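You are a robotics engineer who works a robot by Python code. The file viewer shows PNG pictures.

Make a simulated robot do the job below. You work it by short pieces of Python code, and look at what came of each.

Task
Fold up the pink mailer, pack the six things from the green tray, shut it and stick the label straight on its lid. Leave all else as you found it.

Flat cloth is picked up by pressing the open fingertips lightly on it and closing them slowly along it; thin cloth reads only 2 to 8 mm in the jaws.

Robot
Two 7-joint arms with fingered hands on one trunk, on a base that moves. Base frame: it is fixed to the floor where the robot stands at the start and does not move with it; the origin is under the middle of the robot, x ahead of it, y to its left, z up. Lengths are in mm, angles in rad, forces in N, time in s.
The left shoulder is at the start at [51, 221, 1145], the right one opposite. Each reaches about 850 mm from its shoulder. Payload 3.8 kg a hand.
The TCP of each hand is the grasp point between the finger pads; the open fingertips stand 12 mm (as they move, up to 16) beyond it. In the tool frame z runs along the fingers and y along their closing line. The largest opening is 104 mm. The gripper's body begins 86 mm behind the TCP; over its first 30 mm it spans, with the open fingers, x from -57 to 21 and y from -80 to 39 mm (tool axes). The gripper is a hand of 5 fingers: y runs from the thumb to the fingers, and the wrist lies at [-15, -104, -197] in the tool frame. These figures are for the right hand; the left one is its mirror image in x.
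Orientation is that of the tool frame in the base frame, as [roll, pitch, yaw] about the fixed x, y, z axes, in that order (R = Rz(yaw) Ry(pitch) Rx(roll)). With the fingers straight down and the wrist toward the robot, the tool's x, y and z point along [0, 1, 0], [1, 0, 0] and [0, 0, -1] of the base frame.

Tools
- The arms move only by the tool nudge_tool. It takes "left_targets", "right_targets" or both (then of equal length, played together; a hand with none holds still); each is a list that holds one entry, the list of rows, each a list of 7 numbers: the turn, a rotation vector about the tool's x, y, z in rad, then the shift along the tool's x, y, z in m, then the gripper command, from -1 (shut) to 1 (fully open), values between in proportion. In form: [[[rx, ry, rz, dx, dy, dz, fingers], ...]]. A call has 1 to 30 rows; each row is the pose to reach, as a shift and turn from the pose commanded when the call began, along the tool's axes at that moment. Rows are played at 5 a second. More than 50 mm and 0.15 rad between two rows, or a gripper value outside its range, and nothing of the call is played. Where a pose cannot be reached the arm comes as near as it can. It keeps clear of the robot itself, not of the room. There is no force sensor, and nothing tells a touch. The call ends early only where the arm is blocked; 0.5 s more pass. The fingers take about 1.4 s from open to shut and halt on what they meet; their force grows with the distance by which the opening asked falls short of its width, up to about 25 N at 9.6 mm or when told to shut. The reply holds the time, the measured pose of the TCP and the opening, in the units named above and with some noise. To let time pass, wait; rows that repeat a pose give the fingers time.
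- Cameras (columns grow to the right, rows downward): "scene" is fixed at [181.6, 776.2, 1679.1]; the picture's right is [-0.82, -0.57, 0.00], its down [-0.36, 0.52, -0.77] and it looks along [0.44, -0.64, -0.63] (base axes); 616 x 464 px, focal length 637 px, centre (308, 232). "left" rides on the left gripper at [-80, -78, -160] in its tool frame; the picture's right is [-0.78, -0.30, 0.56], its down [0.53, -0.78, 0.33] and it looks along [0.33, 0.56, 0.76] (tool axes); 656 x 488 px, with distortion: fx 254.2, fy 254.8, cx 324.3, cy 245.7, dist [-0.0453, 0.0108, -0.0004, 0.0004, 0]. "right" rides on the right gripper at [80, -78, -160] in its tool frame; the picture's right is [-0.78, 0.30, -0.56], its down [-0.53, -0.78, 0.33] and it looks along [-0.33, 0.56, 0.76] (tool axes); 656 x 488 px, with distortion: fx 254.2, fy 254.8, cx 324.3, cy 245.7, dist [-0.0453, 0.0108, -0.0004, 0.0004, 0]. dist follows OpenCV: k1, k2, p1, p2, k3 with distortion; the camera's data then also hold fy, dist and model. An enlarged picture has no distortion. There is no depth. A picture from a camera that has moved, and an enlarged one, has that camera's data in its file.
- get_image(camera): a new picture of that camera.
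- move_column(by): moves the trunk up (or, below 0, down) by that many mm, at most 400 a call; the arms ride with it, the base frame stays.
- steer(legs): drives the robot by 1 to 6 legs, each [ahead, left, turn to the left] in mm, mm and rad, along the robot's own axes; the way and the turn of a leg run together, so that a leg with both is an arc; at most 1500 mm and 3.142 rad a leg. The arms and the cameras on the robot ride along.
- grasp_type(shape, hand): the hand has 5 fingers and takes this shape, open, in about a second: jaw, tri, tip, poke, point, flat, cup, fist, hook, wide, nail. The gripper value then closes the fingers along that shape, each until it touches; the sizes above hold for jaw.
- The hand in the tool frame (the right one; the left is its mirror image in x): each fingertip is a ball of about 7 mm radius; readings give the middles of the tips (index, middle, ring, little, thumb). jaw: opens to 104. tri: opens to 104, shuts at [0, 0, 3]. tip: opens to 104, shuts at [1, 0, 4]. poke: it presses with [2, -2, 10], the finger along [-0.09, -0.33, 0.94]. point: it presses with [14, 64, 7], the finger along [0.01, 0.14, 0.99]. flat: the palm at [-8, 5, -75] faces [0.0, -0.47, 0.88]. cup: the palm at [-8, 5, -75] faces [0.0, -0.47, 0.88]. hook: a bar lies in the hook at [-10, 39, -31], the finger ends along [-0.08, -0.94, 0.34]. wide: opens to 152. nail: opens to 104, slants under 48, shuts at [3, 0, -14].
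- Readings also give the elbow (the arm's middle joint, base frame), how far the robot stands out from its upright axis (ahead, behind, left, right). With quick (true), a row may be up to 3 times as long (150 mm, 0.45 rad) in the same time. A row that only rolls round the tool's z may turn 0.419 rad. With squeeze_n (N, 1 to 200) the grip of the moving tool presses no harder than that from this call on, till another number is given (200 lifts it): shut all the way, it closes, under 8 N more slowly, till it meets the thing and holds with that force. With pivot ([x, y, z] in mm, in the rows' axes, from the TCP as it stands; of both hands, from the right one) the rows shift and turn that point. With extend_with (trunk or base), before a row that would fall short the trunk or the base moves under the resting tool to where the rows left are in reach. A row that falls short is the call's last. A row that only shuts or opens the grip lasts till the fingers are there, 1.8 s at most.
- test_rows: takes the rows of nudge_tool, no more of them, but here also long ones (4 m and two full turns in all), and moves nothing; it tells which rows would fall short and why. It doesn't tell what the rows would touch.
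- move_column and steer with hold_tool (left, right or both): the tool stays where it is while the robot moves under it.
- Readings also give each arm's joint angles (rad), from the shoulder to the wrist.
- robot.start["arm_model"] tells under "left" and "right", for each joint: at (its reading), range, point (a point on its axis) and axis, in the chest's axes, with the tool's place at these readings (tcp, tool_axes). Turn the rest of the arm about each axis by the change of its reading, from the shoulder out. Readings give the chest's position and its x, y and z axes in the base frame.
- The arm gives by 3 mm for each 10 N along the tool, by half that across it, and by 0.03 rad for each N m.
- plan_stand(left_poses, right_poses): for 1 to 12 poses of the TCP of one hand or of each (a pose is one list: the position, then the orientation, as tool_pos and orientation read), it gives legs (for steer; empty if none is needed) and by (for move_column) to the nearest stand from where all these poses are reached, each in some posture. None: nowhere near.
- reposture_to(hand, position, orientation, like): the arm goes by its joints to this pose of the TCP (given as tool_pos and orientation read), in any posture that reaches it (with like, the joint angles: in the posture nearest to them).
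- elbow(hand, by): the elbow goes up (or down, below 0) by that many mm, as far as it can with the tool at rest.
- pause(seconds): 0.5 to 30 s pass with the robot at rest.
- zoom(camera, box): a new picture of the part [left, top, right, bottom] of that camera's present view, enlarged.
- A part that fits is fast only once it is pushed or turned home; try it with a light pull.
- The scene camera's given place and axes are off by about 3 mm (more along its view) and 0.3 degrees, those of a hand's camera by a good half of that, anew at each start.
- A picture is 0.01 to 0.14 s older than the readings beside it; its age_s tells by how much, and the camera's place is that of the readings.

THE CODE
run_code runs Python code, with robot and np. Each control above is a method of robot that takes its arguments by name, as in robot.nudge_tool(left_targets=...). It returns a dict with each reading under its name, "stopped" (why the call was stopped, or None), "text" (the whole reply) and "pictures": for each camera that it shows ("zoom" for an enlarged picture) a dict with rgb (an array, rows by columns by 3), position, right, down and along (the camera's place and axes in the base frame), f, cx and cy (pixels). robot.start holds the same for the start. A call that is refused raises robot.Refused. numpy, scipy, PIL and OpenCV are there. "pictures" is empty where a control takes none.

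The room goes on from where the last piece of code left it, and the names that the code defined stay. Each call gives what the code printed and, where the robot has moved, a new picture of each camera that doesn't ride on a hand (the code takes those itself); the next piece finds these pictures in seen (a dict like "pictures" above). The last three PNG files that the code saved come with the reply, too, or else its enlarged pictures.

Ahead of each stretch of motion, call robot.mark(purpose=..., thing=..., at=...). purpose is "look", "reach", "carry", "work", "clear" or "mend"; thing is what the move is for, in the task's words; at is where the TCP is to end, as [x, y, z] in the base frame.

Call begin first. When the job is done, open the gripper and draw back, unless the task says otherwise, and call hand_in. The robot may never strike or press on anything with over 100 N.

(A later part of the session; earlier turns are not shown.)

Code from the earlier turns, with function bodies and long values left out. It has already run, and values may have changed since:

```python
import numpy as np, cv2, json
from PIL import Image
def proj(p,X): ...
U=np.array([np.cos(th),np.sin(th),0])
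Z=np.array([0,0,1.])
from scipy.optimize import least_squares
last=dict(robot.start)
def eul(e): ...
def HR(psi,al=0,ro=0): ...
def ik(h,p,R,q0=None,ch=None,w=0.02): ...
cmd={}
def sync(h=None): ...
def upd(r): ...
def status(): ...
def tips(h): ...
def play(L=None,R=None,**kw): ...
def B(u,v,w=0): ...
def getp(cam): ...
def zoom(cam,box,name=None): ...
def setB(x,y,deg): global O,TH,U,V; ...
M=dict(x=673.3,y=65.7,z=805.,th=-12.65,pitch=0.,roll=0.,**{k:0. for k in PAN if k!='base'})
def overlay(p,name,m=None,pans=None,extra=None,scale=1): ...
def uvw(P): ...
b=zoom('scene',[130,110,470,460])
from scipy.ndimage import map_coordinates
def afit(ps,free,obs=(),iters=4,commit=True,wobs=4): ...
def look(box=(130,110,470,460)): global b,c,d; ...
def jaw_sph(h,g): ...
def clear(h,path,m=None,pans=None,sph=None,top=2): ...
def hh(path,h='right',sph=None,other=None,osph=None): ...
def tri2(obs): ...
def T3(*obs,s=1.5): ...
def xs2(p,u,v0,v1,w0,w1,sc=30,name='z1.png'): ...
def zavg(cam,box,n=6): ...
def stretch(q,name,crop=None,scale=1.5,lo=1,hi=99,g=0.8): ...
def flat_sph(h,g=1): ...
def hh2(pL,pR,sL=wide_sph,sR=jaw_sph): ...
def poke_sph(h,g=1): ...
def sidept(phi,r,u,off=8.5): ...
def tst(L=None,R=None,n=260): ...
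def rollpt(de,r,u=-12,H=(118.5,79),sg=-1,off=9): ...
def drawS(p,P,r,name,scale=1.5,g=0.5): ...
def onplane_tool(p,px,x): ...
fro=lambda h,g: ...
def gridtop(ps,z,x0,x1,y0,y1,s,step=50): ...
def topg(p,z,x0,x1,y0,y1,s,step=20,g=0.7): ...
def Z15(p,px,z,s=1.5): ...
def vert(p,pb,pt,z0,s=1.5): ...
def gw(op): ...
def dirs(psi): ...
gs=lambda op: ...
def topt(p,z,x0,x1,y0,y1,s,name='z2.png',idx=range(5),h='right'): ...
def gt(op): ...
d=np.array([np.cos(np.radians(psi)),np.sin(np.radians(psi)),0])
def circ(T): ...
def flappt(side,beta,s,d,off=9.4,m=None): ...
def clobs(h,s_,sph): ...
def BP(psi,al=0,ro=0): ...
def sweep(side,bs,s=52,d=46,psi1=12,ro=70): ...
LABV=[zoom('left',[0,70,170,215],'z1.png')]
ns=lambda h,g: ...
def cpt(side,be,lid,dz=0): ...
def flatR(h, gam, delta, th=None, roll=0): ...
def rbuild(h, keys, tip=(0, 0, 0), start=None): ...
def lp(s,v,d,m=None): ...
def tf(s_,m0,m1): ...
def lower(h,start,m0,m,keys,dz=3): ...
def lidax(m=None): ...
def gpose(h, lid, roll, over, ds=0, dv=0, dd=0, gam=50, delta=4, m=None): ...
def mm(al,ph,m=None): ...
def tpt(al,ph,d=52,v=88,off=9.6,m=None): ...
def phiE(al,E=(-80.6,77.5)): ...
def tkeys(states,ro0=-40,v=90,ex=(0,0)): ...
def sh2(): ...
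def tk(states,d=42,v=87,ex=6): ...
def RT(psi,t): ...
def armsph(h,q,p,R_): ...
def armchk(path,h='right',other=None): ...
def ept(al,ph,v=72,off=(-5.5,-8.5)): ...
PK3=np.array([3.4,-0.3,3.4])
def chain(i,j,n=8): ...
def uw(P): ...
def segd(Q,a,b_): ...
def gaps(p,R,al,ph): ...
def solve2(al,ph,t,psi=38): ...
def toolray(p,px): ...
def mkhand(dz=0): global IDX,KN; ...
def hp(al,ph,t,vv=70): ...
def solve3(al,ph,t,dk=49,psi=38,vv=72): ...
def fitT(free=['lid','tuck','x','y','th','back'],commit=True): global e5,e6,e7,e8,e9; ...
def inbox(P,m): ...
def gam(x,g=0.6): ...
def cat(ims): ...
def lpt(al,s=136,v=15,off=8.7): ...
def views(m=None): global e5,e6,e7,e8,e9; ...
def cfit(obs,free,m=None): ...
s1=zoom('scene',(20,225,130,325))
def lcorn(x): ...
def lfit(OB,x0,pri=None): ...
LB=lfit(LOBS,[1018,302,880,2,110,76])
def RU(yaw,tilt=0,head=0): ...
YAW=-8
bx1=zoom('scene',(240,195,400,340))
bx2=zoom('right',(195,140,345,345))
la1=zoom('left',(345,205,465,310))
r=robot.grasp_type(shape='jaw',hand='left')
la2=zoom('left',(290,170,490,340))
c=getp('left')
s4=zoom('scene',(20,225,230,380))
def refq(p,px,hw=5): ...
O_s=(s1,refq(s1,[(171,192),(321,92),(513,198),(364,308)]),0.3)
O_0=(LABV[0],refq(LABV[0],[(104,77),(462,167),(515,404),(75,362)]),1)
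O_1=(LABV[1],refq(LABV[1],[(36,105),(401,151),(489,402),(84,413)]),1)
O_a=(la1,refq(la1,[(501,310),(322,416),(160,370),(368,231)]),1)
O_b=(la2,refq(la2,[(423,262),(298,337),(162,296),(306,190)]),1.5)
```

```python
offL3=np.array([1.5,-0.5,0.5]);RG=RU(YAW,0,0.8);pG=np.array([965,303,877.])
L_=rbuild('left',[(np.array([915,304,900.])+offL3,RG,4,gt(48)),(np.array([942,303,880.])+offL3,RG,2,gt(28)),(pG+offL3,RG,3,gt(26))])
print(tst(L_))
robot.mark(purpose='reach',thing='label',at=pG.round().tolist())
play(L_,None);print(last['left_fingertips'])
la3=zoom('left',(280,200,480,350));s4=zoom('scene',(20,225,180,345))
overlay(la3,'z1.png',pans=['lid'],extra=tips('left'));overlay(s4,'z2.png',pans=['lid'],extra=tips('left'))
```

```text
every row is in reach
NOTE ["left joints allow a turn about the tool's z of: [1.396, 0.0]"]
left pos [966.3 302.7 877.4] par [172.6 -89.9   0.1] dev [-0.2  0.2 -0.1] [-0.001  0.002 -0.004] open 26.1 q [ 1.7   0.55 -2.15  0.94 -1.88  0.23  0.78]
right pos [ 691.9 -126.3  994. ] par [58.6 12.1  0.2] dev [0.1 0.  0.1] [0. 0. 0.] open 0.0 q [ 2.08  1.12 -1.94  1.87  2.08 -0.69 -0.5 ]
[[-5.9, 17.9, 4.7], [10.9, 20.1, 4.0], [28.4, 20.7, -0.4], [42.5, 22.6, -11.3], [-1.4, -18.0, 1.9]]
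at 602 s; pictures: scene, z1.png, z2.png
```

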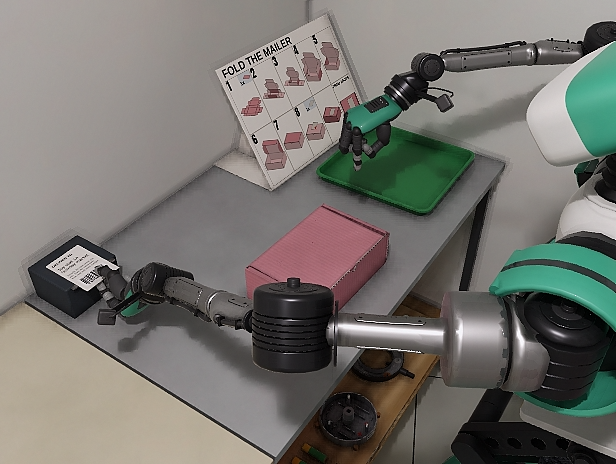

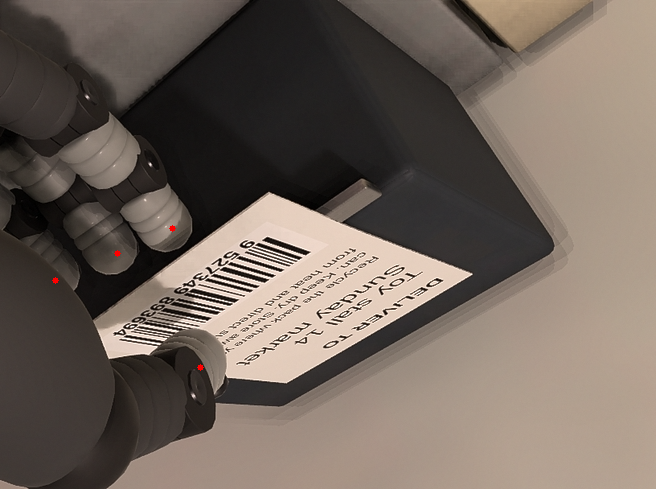

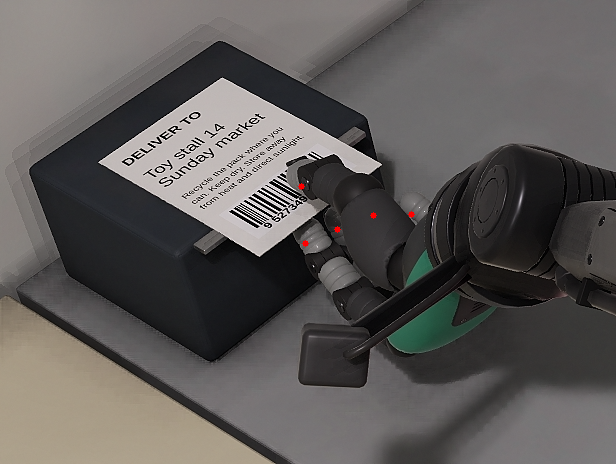

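```python
def lfit2(p,px,x0,size=(115,75.5)):
    def f(x):
        C=lcorn(np.r_[x,size]);return np.concatenate([proj(p,Ci)[0]-q for Ci,q in zip(C,px) if q is not None])
    s=least_squares(f,x0[:4]);print(s.x.round(1),s.fun.round(1));return np.r_[s.x,size]
for sz in [(115,75.5),(114,75),(116,76)]:
    x=lfit2(la3,[(472,272),(285,383),None,(268.5,191.5)],LB,sz);print(lcorn(x).round(1).tolist())
print(tips('left').round(1))
```

```text
[1016.6  303.9  874.5    0.5] [ 0.   1.1  0.3 -0.6 -0.2 -0.4]
[[1073.7, 342.1, 874.5], [1074.4, 266.6, 874.5], [959.4, 265.6, 874.5], [958.7, 341.1, 874.5]]
[1015.1  304.6  875.1    0.5] [ 0.1  1.   0.2 -0.5 -0.2 -0.3]
[[1071.7, 342.6, 875.1], [1072.4, 267.6, 875.1], [958.4, 266.6, 875.1], [957.7, 341.6, 875.1]]
[1018.1  303.2  873.9    0.5] [-0.   1.2  0.4 -0.6 -0.2 -0.5]
[[1075.8, 341.6, 873.9], [1076.4, 265.6, 873.9], [960.4, 264.7, 873.9], [959.8, 340.7, 873.9]]
[[971.7 307.9 859.5]
 [968.8 291.4 857.3]
 [962.2 274.6 856.7]
 [949.6 262.  854.9]
 [968.4 303.9 895.4]]
at 602 s; pictures: none, as the robot has not moved
```

```python
LB=np.array([1016,304,875,0.5,114.5,75.3])
p0=cmd['left']['p'].copy()
L_=rbuild('left',[(p0-2*Z,RG,2,gt(6)),(None,None,1,-1),(None,None,1,-1)])
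play(L_,None,squeeze_n=14);print(last['left_fingertips'])
la4=zoom('left',(280,200,480,350));overlay(la4,'z1.png',pans=['lid'],extra=np.vstack([tips('left'),lcorn(LB)]))
s4=zoom('scene',(20,225,180,345));overlay(s4,'z2.png',pans=['lid'],extra=tips('left'))
```

```text
NOTE ["left joints allow a turn about the tool's z of: [1.396, 0.0]"]
left pos [966.6 300.9 874.5] par [172.7 -89.8   0.2] dev [ 0.1 -1.6 -1. ] [-0.002  0.005 -0.002] open 0.0 q [ 1.7   0.55 -2.15  0.94 -1.9   0.23  0.79]
right pos [ 692.  -126.3  993.9] par [58.6 12.1  0.2] dev [0.2 0.  0. ] [0. 0. 0.] open 0.0 q [ 2.08  1.12 -1.94  1.87  2.08 -0.69 -0.5 ]
[[-5.8, 4.4, 4.0], [11.4, 4.8, 2.7], [27.7, 0.3, -0.3], [43.3, 2.9, -11.9], [-0.1, -6.4, 2.1]]
at 604 s; pictures: scene, z1.png, z2.png
```

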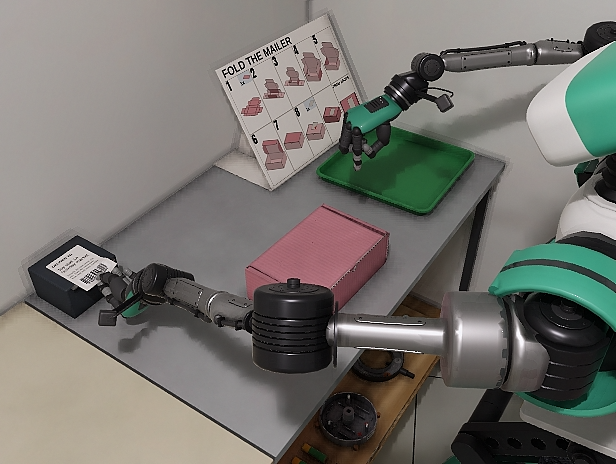

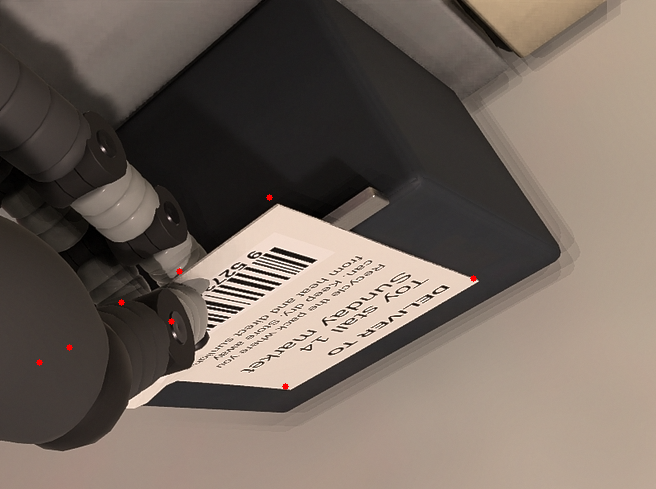

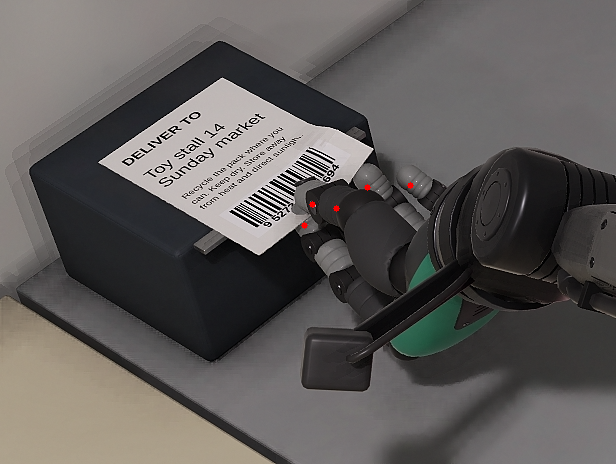

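```python
robot.mark(purpose='carry',thing='label',at=B(-49,0,100).round().tolist())
p1=cmd['left']['p'].copy()
L_=rbuild('left',[(p1+np.array([1,0,22.]),RU(YAW,8,0.8),4)])
play(L_,None);print(last['left_fingertips'])
def labv(box=(20,215,180,335)):
    global la4,s4
    la4=zoom('left',(280,200,480,350));s4=zoom('scene',box);Image.fromarray(cat([la4['rgb'],s4['rgb']])).save('z1.png')
labv();r4=zoom('right',(340,130,440,205));Image.fromarray(r4['rgb']).save('z2.png')
```

```text
NOTE ["left joints allow a turn about the tool's z of: [1.571, -1.222]"]
left pos [966.5 301.5 897.3] par [172.9 -82.    1. ] dev [-1.  -1.  -0.2] [0.003 0.002 0.   ] open 0.0 q [ 1.72  0.55 -2.03  0.91 -1.52  0.45  0.37]
right pos [ 692.  -126.5  993.8] par [58.6 12.1  0.2] dev [ 0.2 -0.2 -0.1] [0. 0. 0.] open 0.0 q [ 2.08  1.12 -1.94  1.87  2.08 -0.69 -0.5 ]
[[-5.0, 3.7, 3.7], [10.8, 4.3, 2.6], [27.7, 0.3, -0.3], [42.2, 1.9, -12.6], [-0.2, -6.2, 2.8]]
at 606 s; pictures: scene, z1.png, z2.png
```

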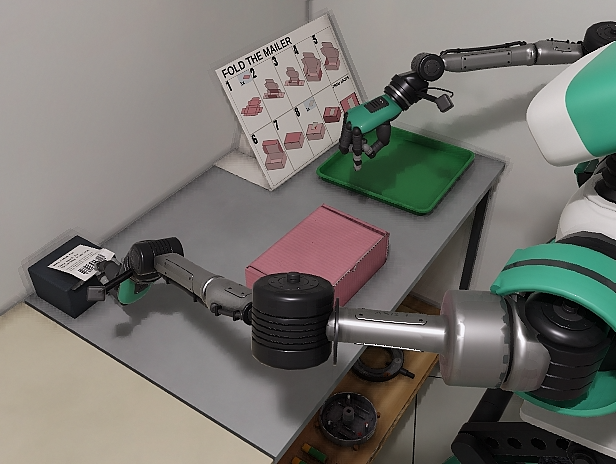

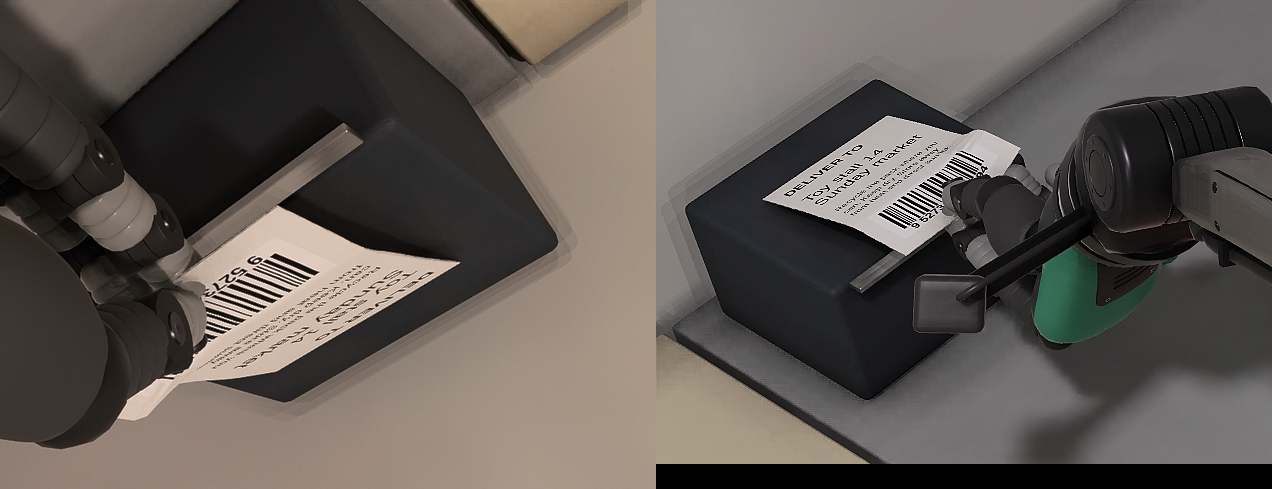

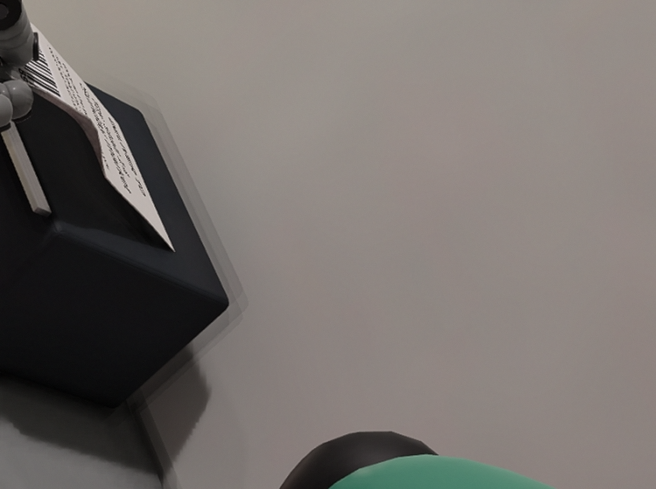

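```python
L_=rbuild('left',[(np.array([966,300,935.]),RU(YAW,12,0.8),3),(np.array([925,272,968.]),RU(YAW,11,0.3),3)])
print(tst(L_));play(L_,None);print(last['left_fingertips'])
la4=zoom('left',(250,190,470,355));s4=zoom('scene',(40,170,200,290));d=getp('right');r4=zoom('right',(290,70,430,175))
Image.fromarray(cat([la4['rgb'],s4['rgb']])).save('z1.png');Image.fromarray(cat([r4['rgb'],d['rgb']])).save('z2.png')
```

```text
every row is in reach
NOTE ["left joints allow a turn about the tool's z of: [1.745, -4.014]"]
left pos [924.3 273.2 969.1] par [172.6 -79.3   1.5] dev [-0.7  1.2  1.1] [ 0.    -0.003  0.003] open 0.0 q [ 1.96  0.68 -2.08  1.26 -1.66  0.63  0.61]
right pos [ 691.7 -126.5  993.9] par [58.6 12.1  0.2] dev [-0.1 -0.2  0. ] [0. 0. 0.] open 0.0 q [ 2.08  1.12 -1.94  1.87  2.08 -0.69 -0.5 ]
[[-5.0, 3.7, 3.7], [10.8, 4.3, 2.6], [27.7, 0.3, -0.3], [42.2, 1.9, -12.6], [-0.2, -6.2, 2.8]]
at 607 s; pictures: scene, z1.png, z2.png
```

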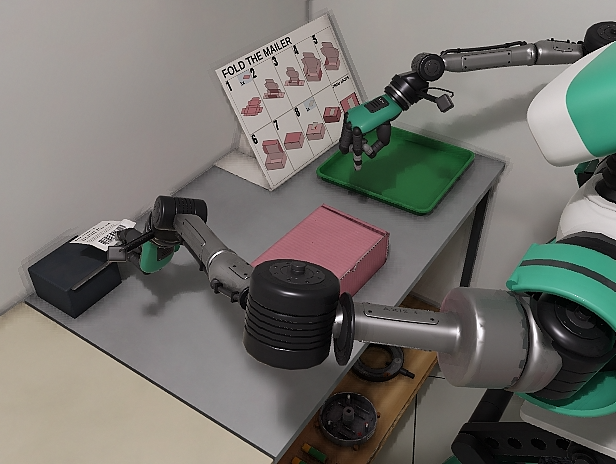

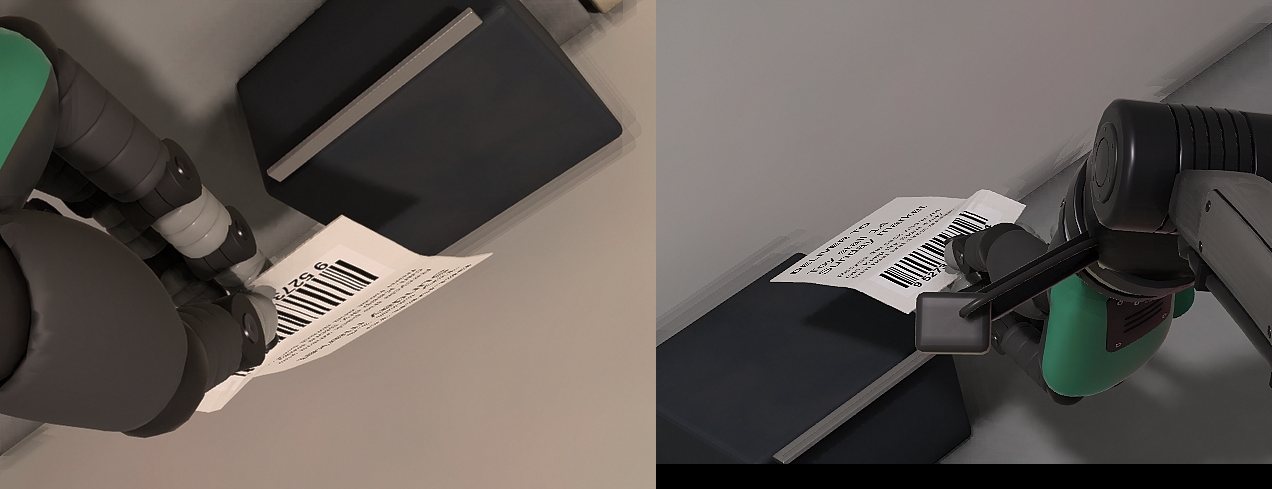

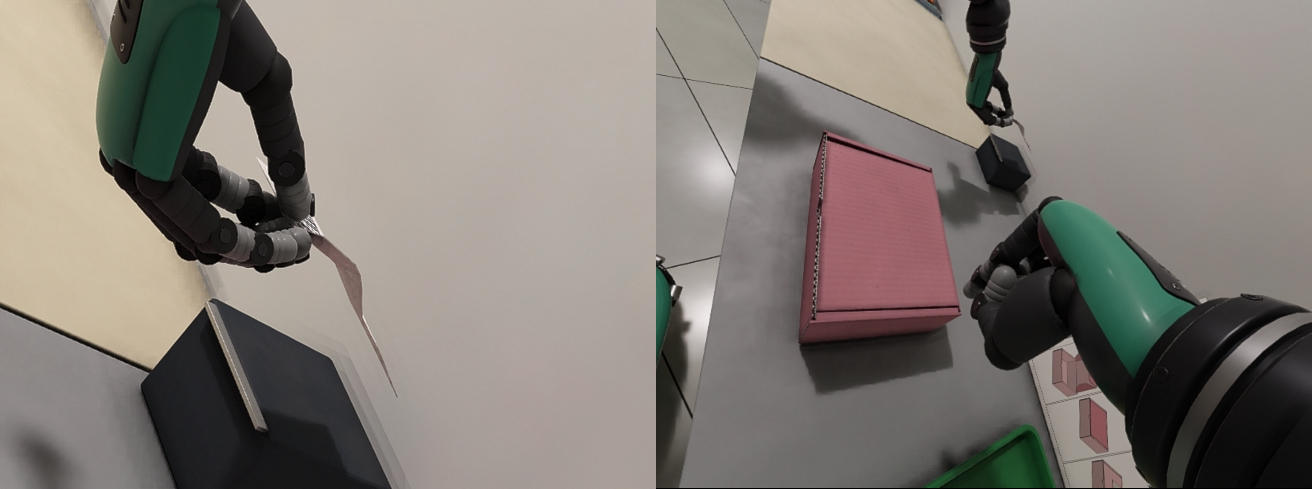

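```python
pm=np.array(last['left_tool_pos']);Rm=eul(last['left_orientation'])
sc=np.linalg.norm(pm-s4['position'])/s4['f'];so=np.array([-2.2,-8.0])/sc
print(sc,so,proj(s4,tips('left'))+so)
S4=lambda px:(s4,np.array(px)-so)
for n,o in [('TL',[S4((114,281)),(la4,(493,253))]),('BL',[S4((259,313)),(la4,(342,214))]),('BL3',[S4((259,313)),(la4,(342,214)),(r4,(257,157))]),('TR',[S4((229,197)),(r4,(397,397))]),('BR',[S4((369,205)),(r4,(316,234))])]:
    X=T3(*o,s=1);print(n,X.round(1),(X-pm).round(1),[(proj(p,X)[0]-q).round(1) for p,q in o])
X=T3(S4((114,281)),(la4,(493,253)),s=1);print(proj(r4,X))
```

```text
0.46686731414313337 [ -4.712 -17.135] [[293.347 269.669]
 [324.288 253.887]
 [355.874 229.919]
 [398.16  224.585]
 [296.372 246.792]]
TL [1014.4  313.   941.7] [ 90.1  39.8 -27.4] [array([ 0.5, -1.7]), array([ 0.4, -2.3])]
BL [ 878.8  331.6 1003.1] [-45.5  58.4  34. ] [array([ 0.3, -1. ]), array([ 0.3, -2.7])]
BL3 [921.1 308.3 969.2] [-3.2 35.1  0.1] [array([-9.8, -8.2]), array([-7.7,  7.7]), array([-12.3,   2.5])]
TR [1031.   233.8  935. ] [106.7 -39.4 -34.1] [array([-2.7, -7.3]), array([-7.3,  1.5])]
BR [920.1 236.7 981.9] [ -4.2 -36.5  12.8] [array([-2.6, -6.4]), array([-7.1,  1.7])]
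[[330.07  275.929]]
at 607 s; pictures: none, as the robot has not moved
```

```python
offL4=np.array([1.3,-0.5,-0.7]);RH=RU(YAW,11,M['th']+0.3)
L_=rbuild('left',[(np.array([790,150,975.]),RU(YAW,11,-1),5),(B(-25,25,150),RH,5),(B(-47,0,126)+offL4,RH,3)])
RR=HR(*BP(85,14,0))
R_=rbuild('right',[(B(25,-115,165),HR(*BP(72,13,0)),7),(B(42,-68,125),RR,6)],tip=PK3)
print(tst(L_,R_));q=None;qr=None
def armarm(sl,sr,q=None,qr=None):
    q,e,_=ik('left',sl['p'],sl['R'],q);qr,e2,_=ik('right',sr['p'],sr['R'],qr);A,na=armsph('left',q,sl['p'],sl['R']);Bq,nb=armsph('right',qr,sr['p'],sr['R'])
    D=np.linalg.norm(A[:,None,:3]-Bq[None,:,:3],axis=2)-A[:,3][:,None]-Bq[:,3][None];i_,j_=np.unravel_index(D.argmin(),D.shape)
    print(round(e,1),round(e2,1),q.round(2),qr.round(2),round(D.min()),na[i_],nb[j_]);return q,qr
for sl,sr in zip(L_[::2],R_[::2]): q,qr=armarm(sl,sr,q,qr)
for u_ in (45,10,-15): armarm(dict(p=B(-47,0,98),R=RH),dict(p=B(u_,0,86)-RR@PK3,R=RR),q,qr)
clear('left',L_[::2]+[dict(p=B(-47,0,97),R=RH,g=-1)],pans=['lid','front','oL'])
```

```text
every row is in reach
0.0 0.0 [ 2.01  0.72 -2.1   1.43 -1.79  0.66  0.78] [ 2.06  1.11 -1.93  1.84  2.12 -0.7  -0.55] 299 wrist hand
0.0 0.0 [ 2.06  0.76 -2.1   1.7  -2.    0.76  1.07] [ 2.02  1.08 -1.9   1.8   2.17 -0.72 -0.64] 248 body hand
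0.0 0.0 [ 2.08  0.75 -2.08  1.91 -2.13  0.88  1.29] [ 1.97  1.05 -1.87  1.75  2.23 -0.74 -0.74] 194 body hand
0.0 0.0 [ 2.07  0.68 -2.04  2.08 -2.23  1.02  1.52] [ 1.93  1.   -1.84  1.69  2.28 -0.77 -0.84] 146 hand hand
0.0 0.0 [ 2.04  0.56 -2.01  2.19 -2.29  1.16  1.71] [ 1.87  0.94 -1.81  1.62  2.33 -0.8  -0.94] 122 hand hand
0.0 0.0 [ 2.    0.46 -1.99  2.21 -2.32  1.23  1.81] [ 1.81  0.87 -1.78  1.54  2.38 -0.84 -1.04] 116 hand hand
0.0 0.0 [ 1.96  0.4  -2.    2.2  -2.36  1.26  1.88] [ 1.75  0.78 -1.75  1.43  2.42 -0.89 -1.14] 117 hand hand
0.0 0.0 [ 1.91  0.38 -2.05  2.18 -2.44  1.25  1.92] [ 1.69  0.6  -1.77  1.35  2.39 -0.76 -1.11] 99 body cam
0.0 0.0 [ 1.91  0.38 -2.05  2.18 -2.44  1.25  1.92] [ 1.72  0.69 -1.82  1.54  2.34 -0.68 -1.03] 74 hand hand
0.0 0.0 [ 1.91  0.38 -2.05  2.18 -2.44  1.25  1.92] [ 1.75  0.74 -1.86  1.66  2.31 -0.62 -0.98] 51 hand hand
0 [204. 244. 166.] [(113, 'oL', 'f3kn'), (120, 'lid', 'f3kn')] low 937 f0mid
1 [151. 193. 170.] [(72, 'oL', 'f3mid'), (76, 'lid', 'f3mid')] low 941 f0mid
2 [100. 143. 170.] [(60, 'lid', 'f2mid'), (60, 'oL', 'f2mid')] low 941 f0mid
3 [ 43.  90. 166.] [(56, 'lid', 'f0mid'), (59, 'oL', 'f0mid')] low 937 f0mid
4 [ -9.  41. 156.] [(47, 'lid', 'f0mid'), (52, 'front', 'f3mid')] low 927 f0mid
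5 [-35.  14. 143.] [(33, 'front', 'f0mid'), (36, 'lid', 'f0mid')] low 914 f0mid
6 [-46.  -0. 125.] [(14, 'front', 'f0mid'), (19, 'lid', 'f0mid')] low 896 f0mid
7 [-47.   0.  97.] [(-7, 'front', 'f0mid'), (-3, 'lid', 'f0mid')] low 868 f0mid
at 607 s; pictures: scene
```

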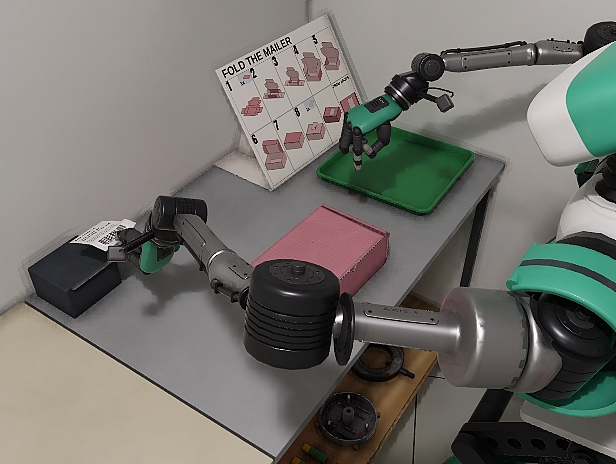

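```python
robot.mark(purpose='carry',thing='label',at=B(-47,0,105).round().tolist())
play(L_,R_);look();print(last['left_fingertips'])
Image.fromarray(cat([c['rgb'],d['rgb']])).save('z1.png')
s4=zoom('scene',(245,190,395,310));Image.fromarray(s4['rgb']).save('z2.png')
```

```text
NOTE ["left joints allow a turn about the tool's z of: [1.92, -0.873]", "right joints allow a turn about the tool's z of: [0.698, -1.92]"]
left pos [637.5  13.2 931.5] par [170.  -79.    1.6] dev [-0.7  0.4  1.2] [-0.001  0.001 -0.001] open 0.0 q [ 2.    0.38 -2.03  2.21 -2.35  1.25  1.9 ]
right pos [727.4 -59.6 935.3] par [82.3 13.9  0. ] dev [ 1.2 -0.2  1.9] [-0.002  0.    -0.005] open 0.0 q [ 1.77  0.78 -1.77  1.44  2.42 -0.88 -1.14]
[[-6.1, 2.2, 3.3], [10.8, 4.3, 2.6], [27.7, 0.3, -0.3], [42.2, 1.9, -12.6], [0.0, -6.5, 3.0]]
at 610 s; pictures: scene, z1.png, z2.png
```

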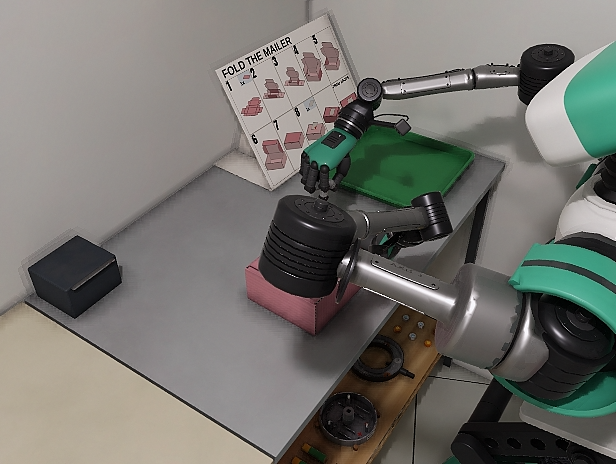

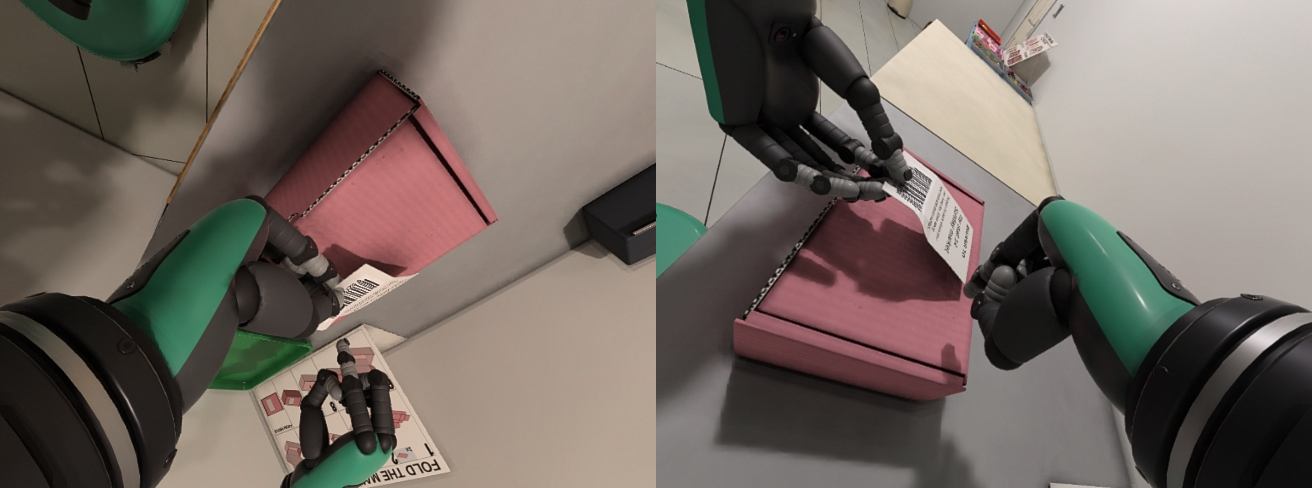

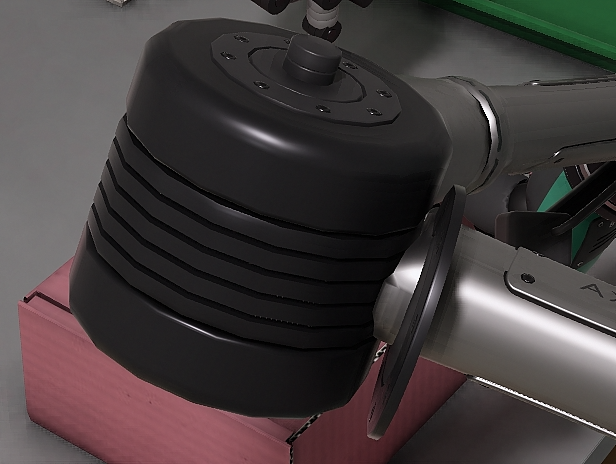

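```python
r4=zoom('right',(160,130,360,320));la4=zoom('left',(300,225,450,345))
lab=np.array([B(2+57.3*i,37.7*j,77+2*i) for i,j in[(1,1),(1,-1),(-1,-1),(-1,1)]])
overlay(r4,'z1.png',pans=['lid','front'],extra=np.vstack([lab,tips('left')]));overlay(la4,'z2.png',pans=['lid','front'],extra=np.vstack([lab,tips('left'),tips('right')[:1]]))
Image.fromarray(cat([overlay(c,None,pans=['lid','front','oL']),overlay(d,None,pans=['lid','front','oR'])])).save('z3.png')
```

```text
at 610 s; pictures: z1.png, z2.png, z3.png
```

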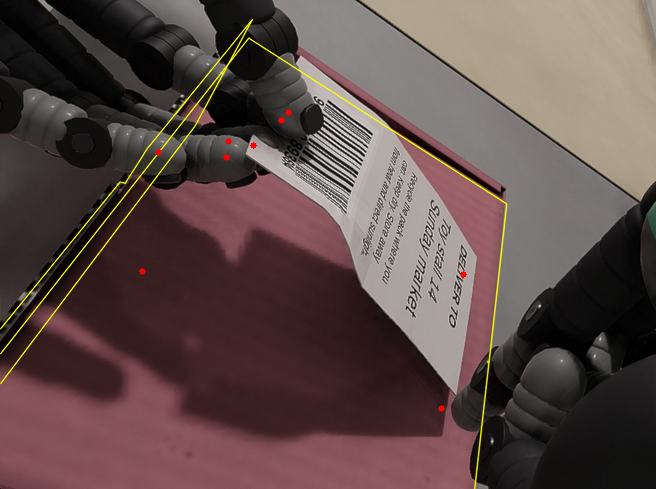

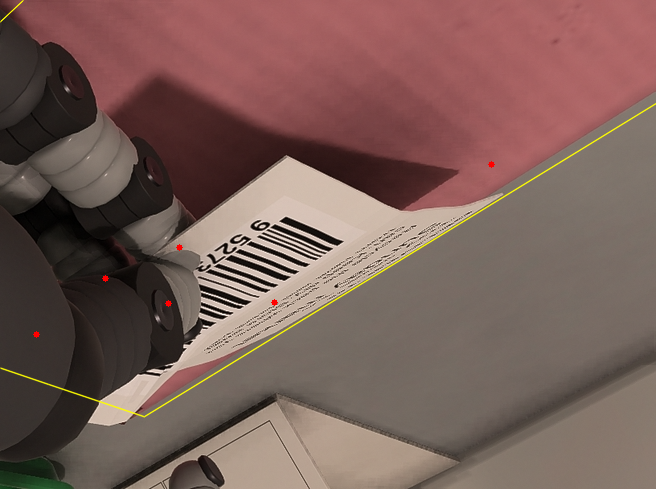

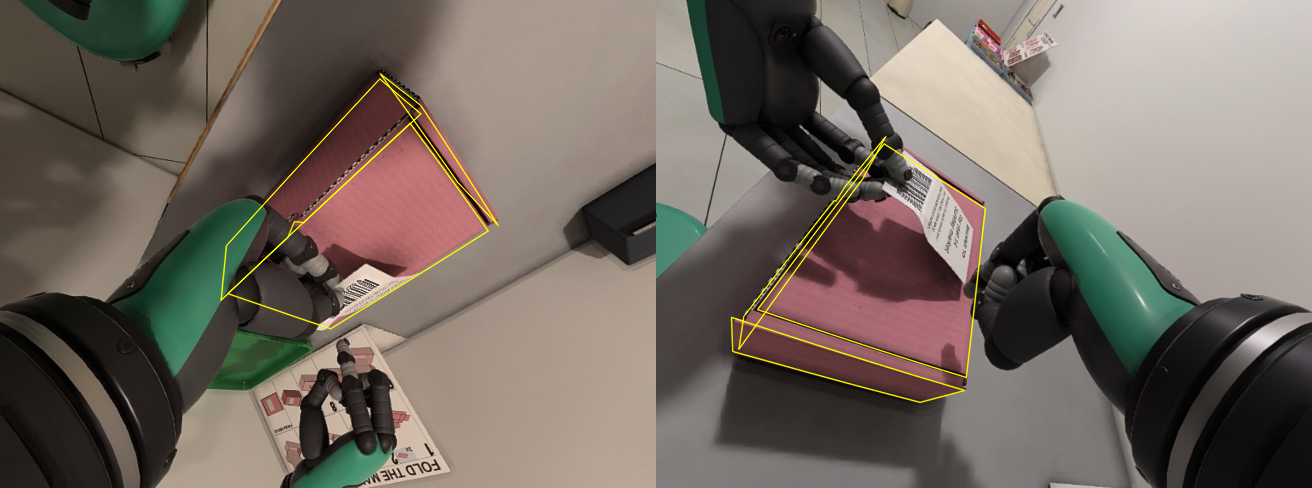

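```python
bz1=zoom('left',(330,55,520,250));bz2=zoom('right',(65,290,330,420))
M0=dict(M)
m=afit([c,d,bz1,bz2,r4],['x','y','th','back','z'],iters=6,commit=False)
m=afit([c,d,bz1,bz2,r4],['x','y','th'],iters=6)
for n,o in [('TL',[(r4,(476,257)),(la4,(503,195))]),('TR',[(r4,(456,394)),(la4,(146,408))]),('BL',[(r4,(302,55)),(la4,(287,156))]),('BR',[(r4,(247,155)),(la4,(88,423))])]:
    X=T3(*o,s=1);print(n,uvw(X).round(1),[(proj(p,X)[0]-q).round(1) for p,q in o])
print(uvw(np.array(last['left_tool_pos'])),[uvw(t).round(1) for t in tips('left')])
overlay(bz1,'z1.png',pans=['lid','front','oL']);overlay(bz2,'z2.png',pans=['lid','front','oR'])
r5=zoom('right',(100,120,260,240));Image.fromarray(gam(r5['rgb'])).save('z3.png')
```

```text
{'x': 682.0, 'y': 14.1, 'th': -1.6, 'back': 86.3, 'z': 803.6} pts [142, 148, 49, 80, 60] median 0.83
{'x': 682.8, 'y': 11.2, 'th': -0.7} pts [143, 141, 74, 68, 71] median 1.99
TL [59.2 36.  90.8] [array([-1.6,  0.6]), array([2.8, 1.8])]
TR [ 33.4 -64.8 112.9] [array([-31.3,   8.8]), array([30.7, 23.1])]
BL [-46.6  38.7 127.4] [array([-4.1,  0.7]), array([7.7, 4.2])]
BR [-41.9 -29.6 139.7] [array([19.8, -3.2]), array([-24.7, -11.6])]
[-45.296   1.407 126.5  ] [array([-41.5,   6.9, 123.5]), array([-45.4,  -9.7, 122.1]), array([-50.1, -25.9, 127. ]), array([-64.7, -38.1, 128.2]), array([-41.1,   0.9, 132.3])]
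at 610 s; pictures: z1.png, z2.png, z3.png
```

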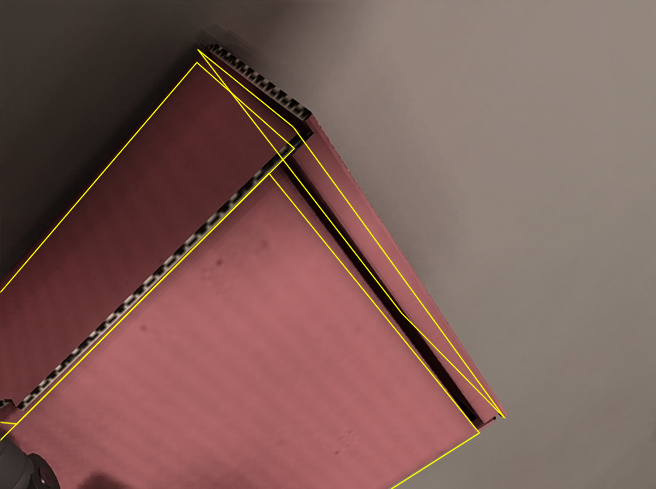

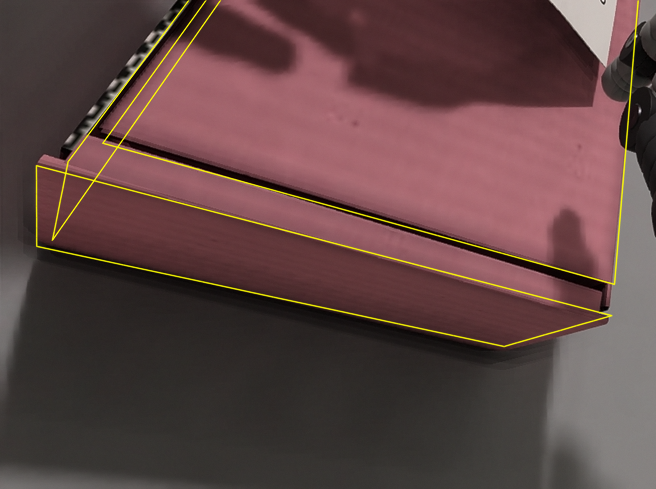

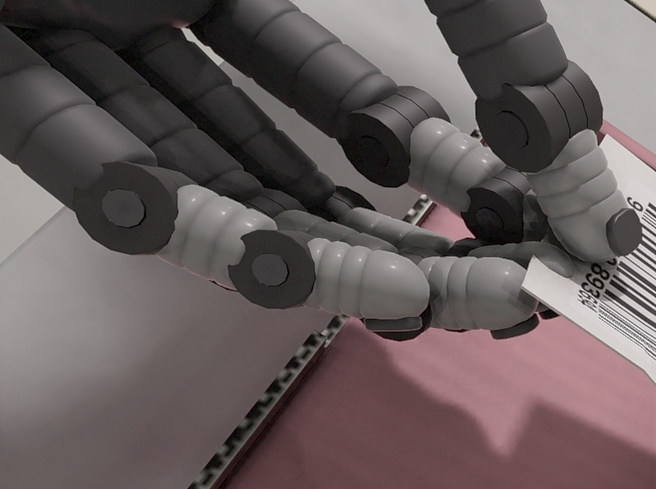

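```python
M.update(M0);M.update(x=682,y=14,th=-1.6,z=804,back=88);setB(M['x'],M['y'],M['th'])
# long edges seen earlier by the scene camera, on the plane of the wall tops
for nme,a,b_ in [('rear',(83,222),(309,35)),('front',(295,350),(523,125)),('left',(72,233),(293,353)),('right',(320,29),(531,123))]:
    A,Bq=Z15(bx1,a,882,s=1),Z15(bx1,b_,882,s=1);print(nme,A.round(1),Bq.round(1),np.degrees(np.arctan2(*(Bq-A)[1::-1])).round(2))
mR=afit([d,bz2,r4],['x','y','th','z'],iters=6,commit=False);mL=afit([c,bz1,la4],['x','y','th','z'],iters=6,commit=False)
def ray(p,px):
    dv=np.array(p['along'])+np.array(p['right'])*(px[0]-p['cx'])/p['f']+np.array(p['down'])*(px[1]-p['cy'])/p['f'];return np.array(p['position']),dv/np.linalg.norm(dv)
for w in (88,91,94):
    TLp=Z15(r4,(476,257),805+w,s=1);o,dv=ray(r4,(456,394));bq=(TLp-o)@dv;t=bq-np.sqrt(max(bq**2-(TLp-o)@(TLp-o)+75.3**2,0));TRp=o+dv*t
    print(w,inbox(TLp,mR).round(1),inbox(TRp,mR).round(1),'proj TR in L',proj(la4,TRp).round(),'flat',inbox(Z15(r4,(456,394),805+w,s=1),mR).round(1))
print('shadow',[inbox(Z15(r4,q,805+78,s=1),mR).round(1) for q in [(443,436),(185,426),(451,385)]])
for q in [(247,155),(302,55)]:
    print([inbox(Z15(r4,q,805+w,s=1),mR).round(1) for w in (124,128,132,136,140)])
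```

```text
rear [768.3 120.1 882. ] [ 760.2 -104.   882. ] -92.07
front [609.5 135.5 882. ] [ 601.2 -102.3  882. ] -91.99
left [767.6 131.  882. ] [609.1 138.  882. ] 177.48
right [ 757.9 -113.5  882. ] [ 598.1 -106.8  882. ] 177.6
{'x': 683.8, 'y': 10.8, 'th': -1.6, 'z': 805.6} pts [101, 41, 55] median 0.69
{'x': 680.4, 'y': 14.2, 'th': -1.9, 'z': 804.4} pts [141, 53, 41] median 0.69
88 [60.  41.8 87.4] [ 60.9 -33.4  84.5] proj TR in L [[296. 314.]] flat [ 59.2 -35.7  87.4]
91 [58.2 38.1 90.4] [ 58.1 -37.2  89.3] proj TR in L [[285. 332.]] flat [ 57.4 -38.   90.4]
94 [56.4 34.5 93.4] [ 55.3 -40.8  93.9] proj TR in L [[273. 350.]] flat [ 55.6 -40.4  93.4]
shadow [array([ 62. , -48.6,  77.4]), array([-24.3, -81.9,  77.4]), array([ 62.3, -24.7,  77.4])]
[array([-46.3, -17.5, 123.4]), array([-46.4, -22. , 127.4]), array([-46.4, -26.5, 131.4]), array([-46.4, -31. , 135.4]), array([-46.4, -35.4, 139.4])]
[array([-47.3,  45.6, 123.4]), array([-47.3,  39.3, 127.4]), array([-47.2,  33.1, 131.4]), array([-47.2,  26.8, 135.4]), array([-47.2,  20.5, 139.4])]
at 610 s; pictures: none, as the robot has not moved
```

```python
M.update(x=683,y=12,th=-1.9,z=805,back=88,lid=93.5);setB(M['x'],M['y'],M['th'])
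pm=np.array(last['left_tool_pos']);Rm=eul(last['left_orientation'])
for name,px,xs in [('DIP',(155,171),(-12,-13,-14)),('PIP',(70,81),(-13,-14,-15))]:
    o,dv=toolray(la4,px);print(name,[(o+dv*(x-o[0])/dv[0]).round(1) for x in xs])
for name,px,xs in [('idxPIP',(372,150),(1,3)),('idxDIP',(487,220),(0,2)),('litPIP',(124,207),(50,52,54)),('litDIP',(268,268),(49,51))]:
    o,dv=toolray(r5,px);print(name,[(o+dv*(x-o[0])/dv[0]).round(1) for x in xs])
S_,nm=jaw_sph('left',-1);print([(n,s.round().tolist()) for s,n in zip(S_,nm)][:14])
```

```text
DIP [array([-12. ,  12.2,  -8. ]), array([-13. ,  10.9, -10.3]), array([-14. ,   9.5, -12.6])]
PIP [array([-13. ,  23.1, -30.6]), array([-14. ,  21.6, -32.6]), array([-15. ,  20.1, -34.6])]
idxPIP [array([  1. ,  18.1, -34.1]), array([  3. ,  16.4, -33.7])]
idxDIP [array([  0. ,  11.5, -10.6]), array([  2. ,   9.9, -10.4])]
litPIP [array([ 50. ,  19.8, -46.4]), array([ 52. ,  17.4, -45.7]), array([ 54.,  15., -45.])]
litDIP [array([ 49. ,  10.3, -26.1]), array([ 51. ,   8.1, -25.7])]
[('f0tip', [-6.0, 7.0, 4.0, 8.0]), ('f0dist', [-6.0, 18.0, -13.0, 9.0]), ('f0mid', [-6.0, 30.0, -30.0, 10.0]), ('f0prox', [-6.0, 26.0, -51.0, 10.0]), ('f0kn', [-6.0, 22.0, -72.0, 12.0]), ('f1tip', [11.0, 7.0, 4.0, 8.0]), ('f1dist', [11.0, 18.0, -13.0, 9.0]), ('f1mid', [11.0, 30.0, -30.0, 10.0]), ('f1prox', [11.0, 26.0, -51.0, 10.0]), ('f1kn', [12.0, 22.0, -72.0, 12.0]), ('f2tip', [27.0, 8.0, 0.0, 8.0]), ('f2dist', [27.0, 19.0, -15.0, 9.0]), ('f2mid', [27.0, 30.0, -30.0, 10.0]), ('f2prox', [28.0, 26.0, -51.0, 10.0])]
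at 610 s; pictures: none, as the robot has not moved
```

```python
c0=cmd['left'];print(uvw(c0['p']),uvw(pm))
L_=rbuild('left',[(c0['p']+0.5*U-9*Z,RU(YAW,13,-2.0),2),(c0['p']-2*U-21*Z,RU(YAW,18,-2.0),3)])
R_=rbuild('right',[(B(46,-30,122),RR,2),(B(46,0,104),RR,3)],tip=PK3)
print(tst(L_,R_))
robot.mark(purpose='carry',thing='label',at=L_[-1]['p'].round().tolist())
play(L_,R_);look();print(last['left_fingertips'])
def lv():
    global r4,la4
    r4=zoom('right',(150,170,380,380));la4=zoom('left',(290,190,470,340))
    overlay(r4,'z1.png',pans=['lid'],extra=lab);overlay(la4,'z2.png',pans=['lid'],extra=lab);Image.fromarray(cat([c['rgb'],d['rgb']])).save('z3.png')
lab=np.array([B(1+57.3*i,37.7*j,77+2*i) for i,j in[(1,1),(1,-1),(-1,-1),(-1,1)]]);lv()
```

```text
[-44.799  -0.717 125.3  ] [-45.515  -0.309 126.5  ]
every row is in reach
NOTE ["left joints allow a turn about the tool's z of: [2.094, -1.047]", "right joints allow a turn about the tool's z of: [0.698, -1.222]"]
left pos [634.8  13.6 911.3] par [170.2 -72.2   2.4] dev [-1.4  0.8  2. ] [ 0.001 -0.001 -0.002] open 0.0 q [ 1.97  0.39 -2.02  2.15 -2.23  1.18  1.82]
right pos [731.2  10.5 912.9] par [82.2 13.9 -0.1] dev [-1.1  1.   0.5] [-0.002 -0.002 -0.007] open 0.0 q [ 1.73  0.6  -1.78  1.37  2.4  -0.77 -1.08]
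[[-6.1, 2.2, 3.3], [10.8, 4.3, 2.6], [27.7, 0.3, -0.3], [42.2, 1.9, -12.6], [0.0, -6.5, 3.0]]
at 612 s; pictures: scene, z1.png, z2.png, z3.png
```

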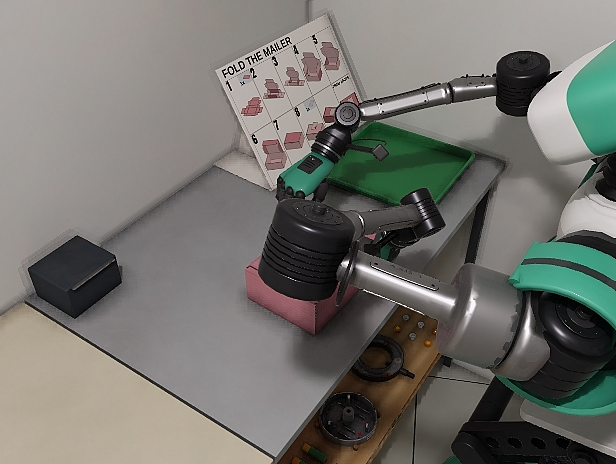

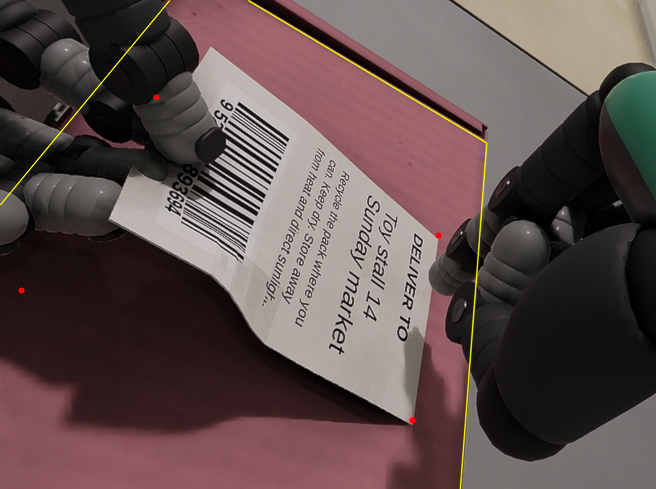

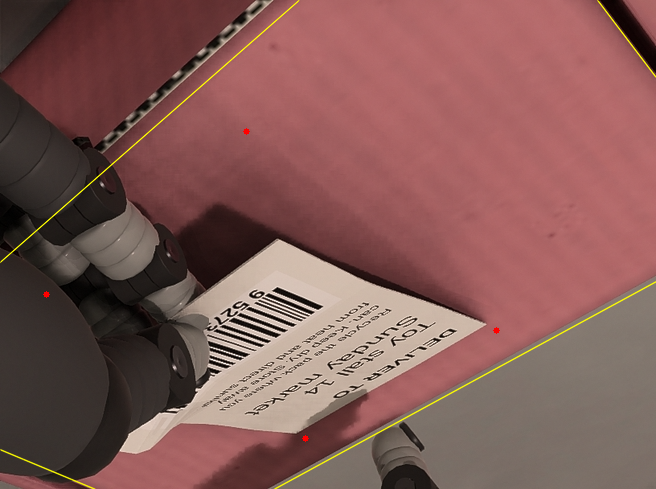

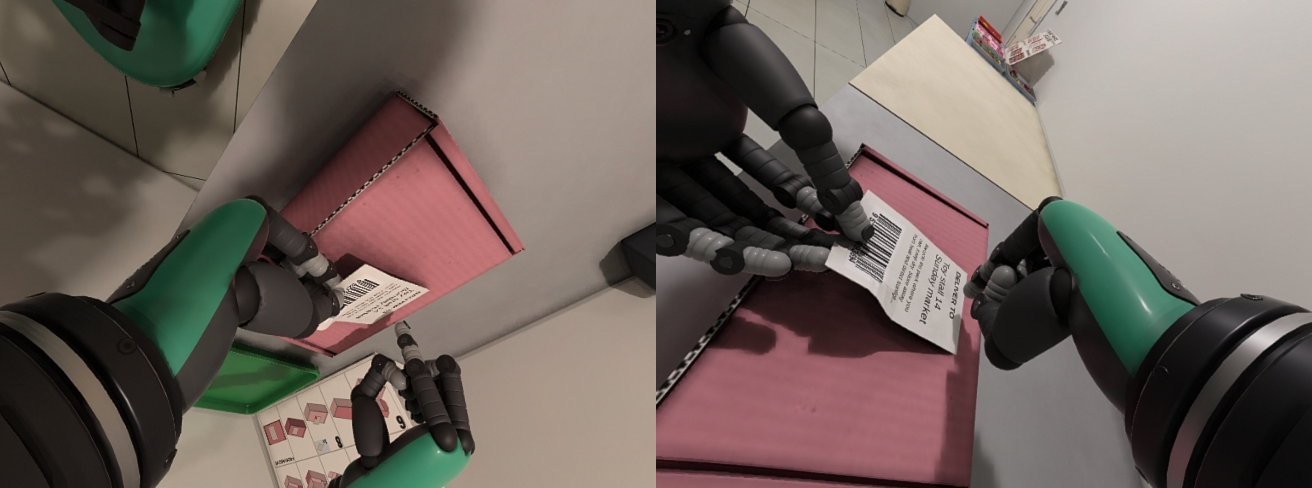

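```python
c0=cmd['right'];t0=c0['p']+c0['R']@PK3;tm=uvw(tips('right')[0]);print(uvw(t0),tm)
dR=uvw(t0)-tm
R_=rbuild('right',[(B(*(np.array([45,0,82.5])+dR)),RR,3),(None,None,1)],tip=PK3)
robot.mark(purpose='work',thing='label',at=B(45,0,88).round().tolist())
play(None,R_);look();print(uvw(tips('right')[0]),last['right_fingertips'][0]);lv()
```

```text
[ 46.   0. 104.] [ 44.763   2.549 105.317]
NOTE ["right joints allow a turn about the tool's z of: [0.698, -1.047]"]
left pos [635.   13.8 911.4] par [170.4 -72.2   2.4] dev [-1.2  1.   2.1] [ 0.001 -0.    -0.   ] open 0.0 q [ 1.97  0.39 -2.02  2.15 -2.23  1.18  1.82]
right pos [733.8   6.3 892.1] par [82.2 13.9 -0.1] dev [ 1.4 -0.7  2.5] [-0.002 -0.002 -0.007] open 0.0 q [ 1.67  0.6  -1.77  1.35  2.38 -0.76 -1.12]
[49.482 -2.818 84.16 ] [1.6, 0.3, 3.1]
at 613 s; pictures: scene, z1.png, z2.png, z3.png
```

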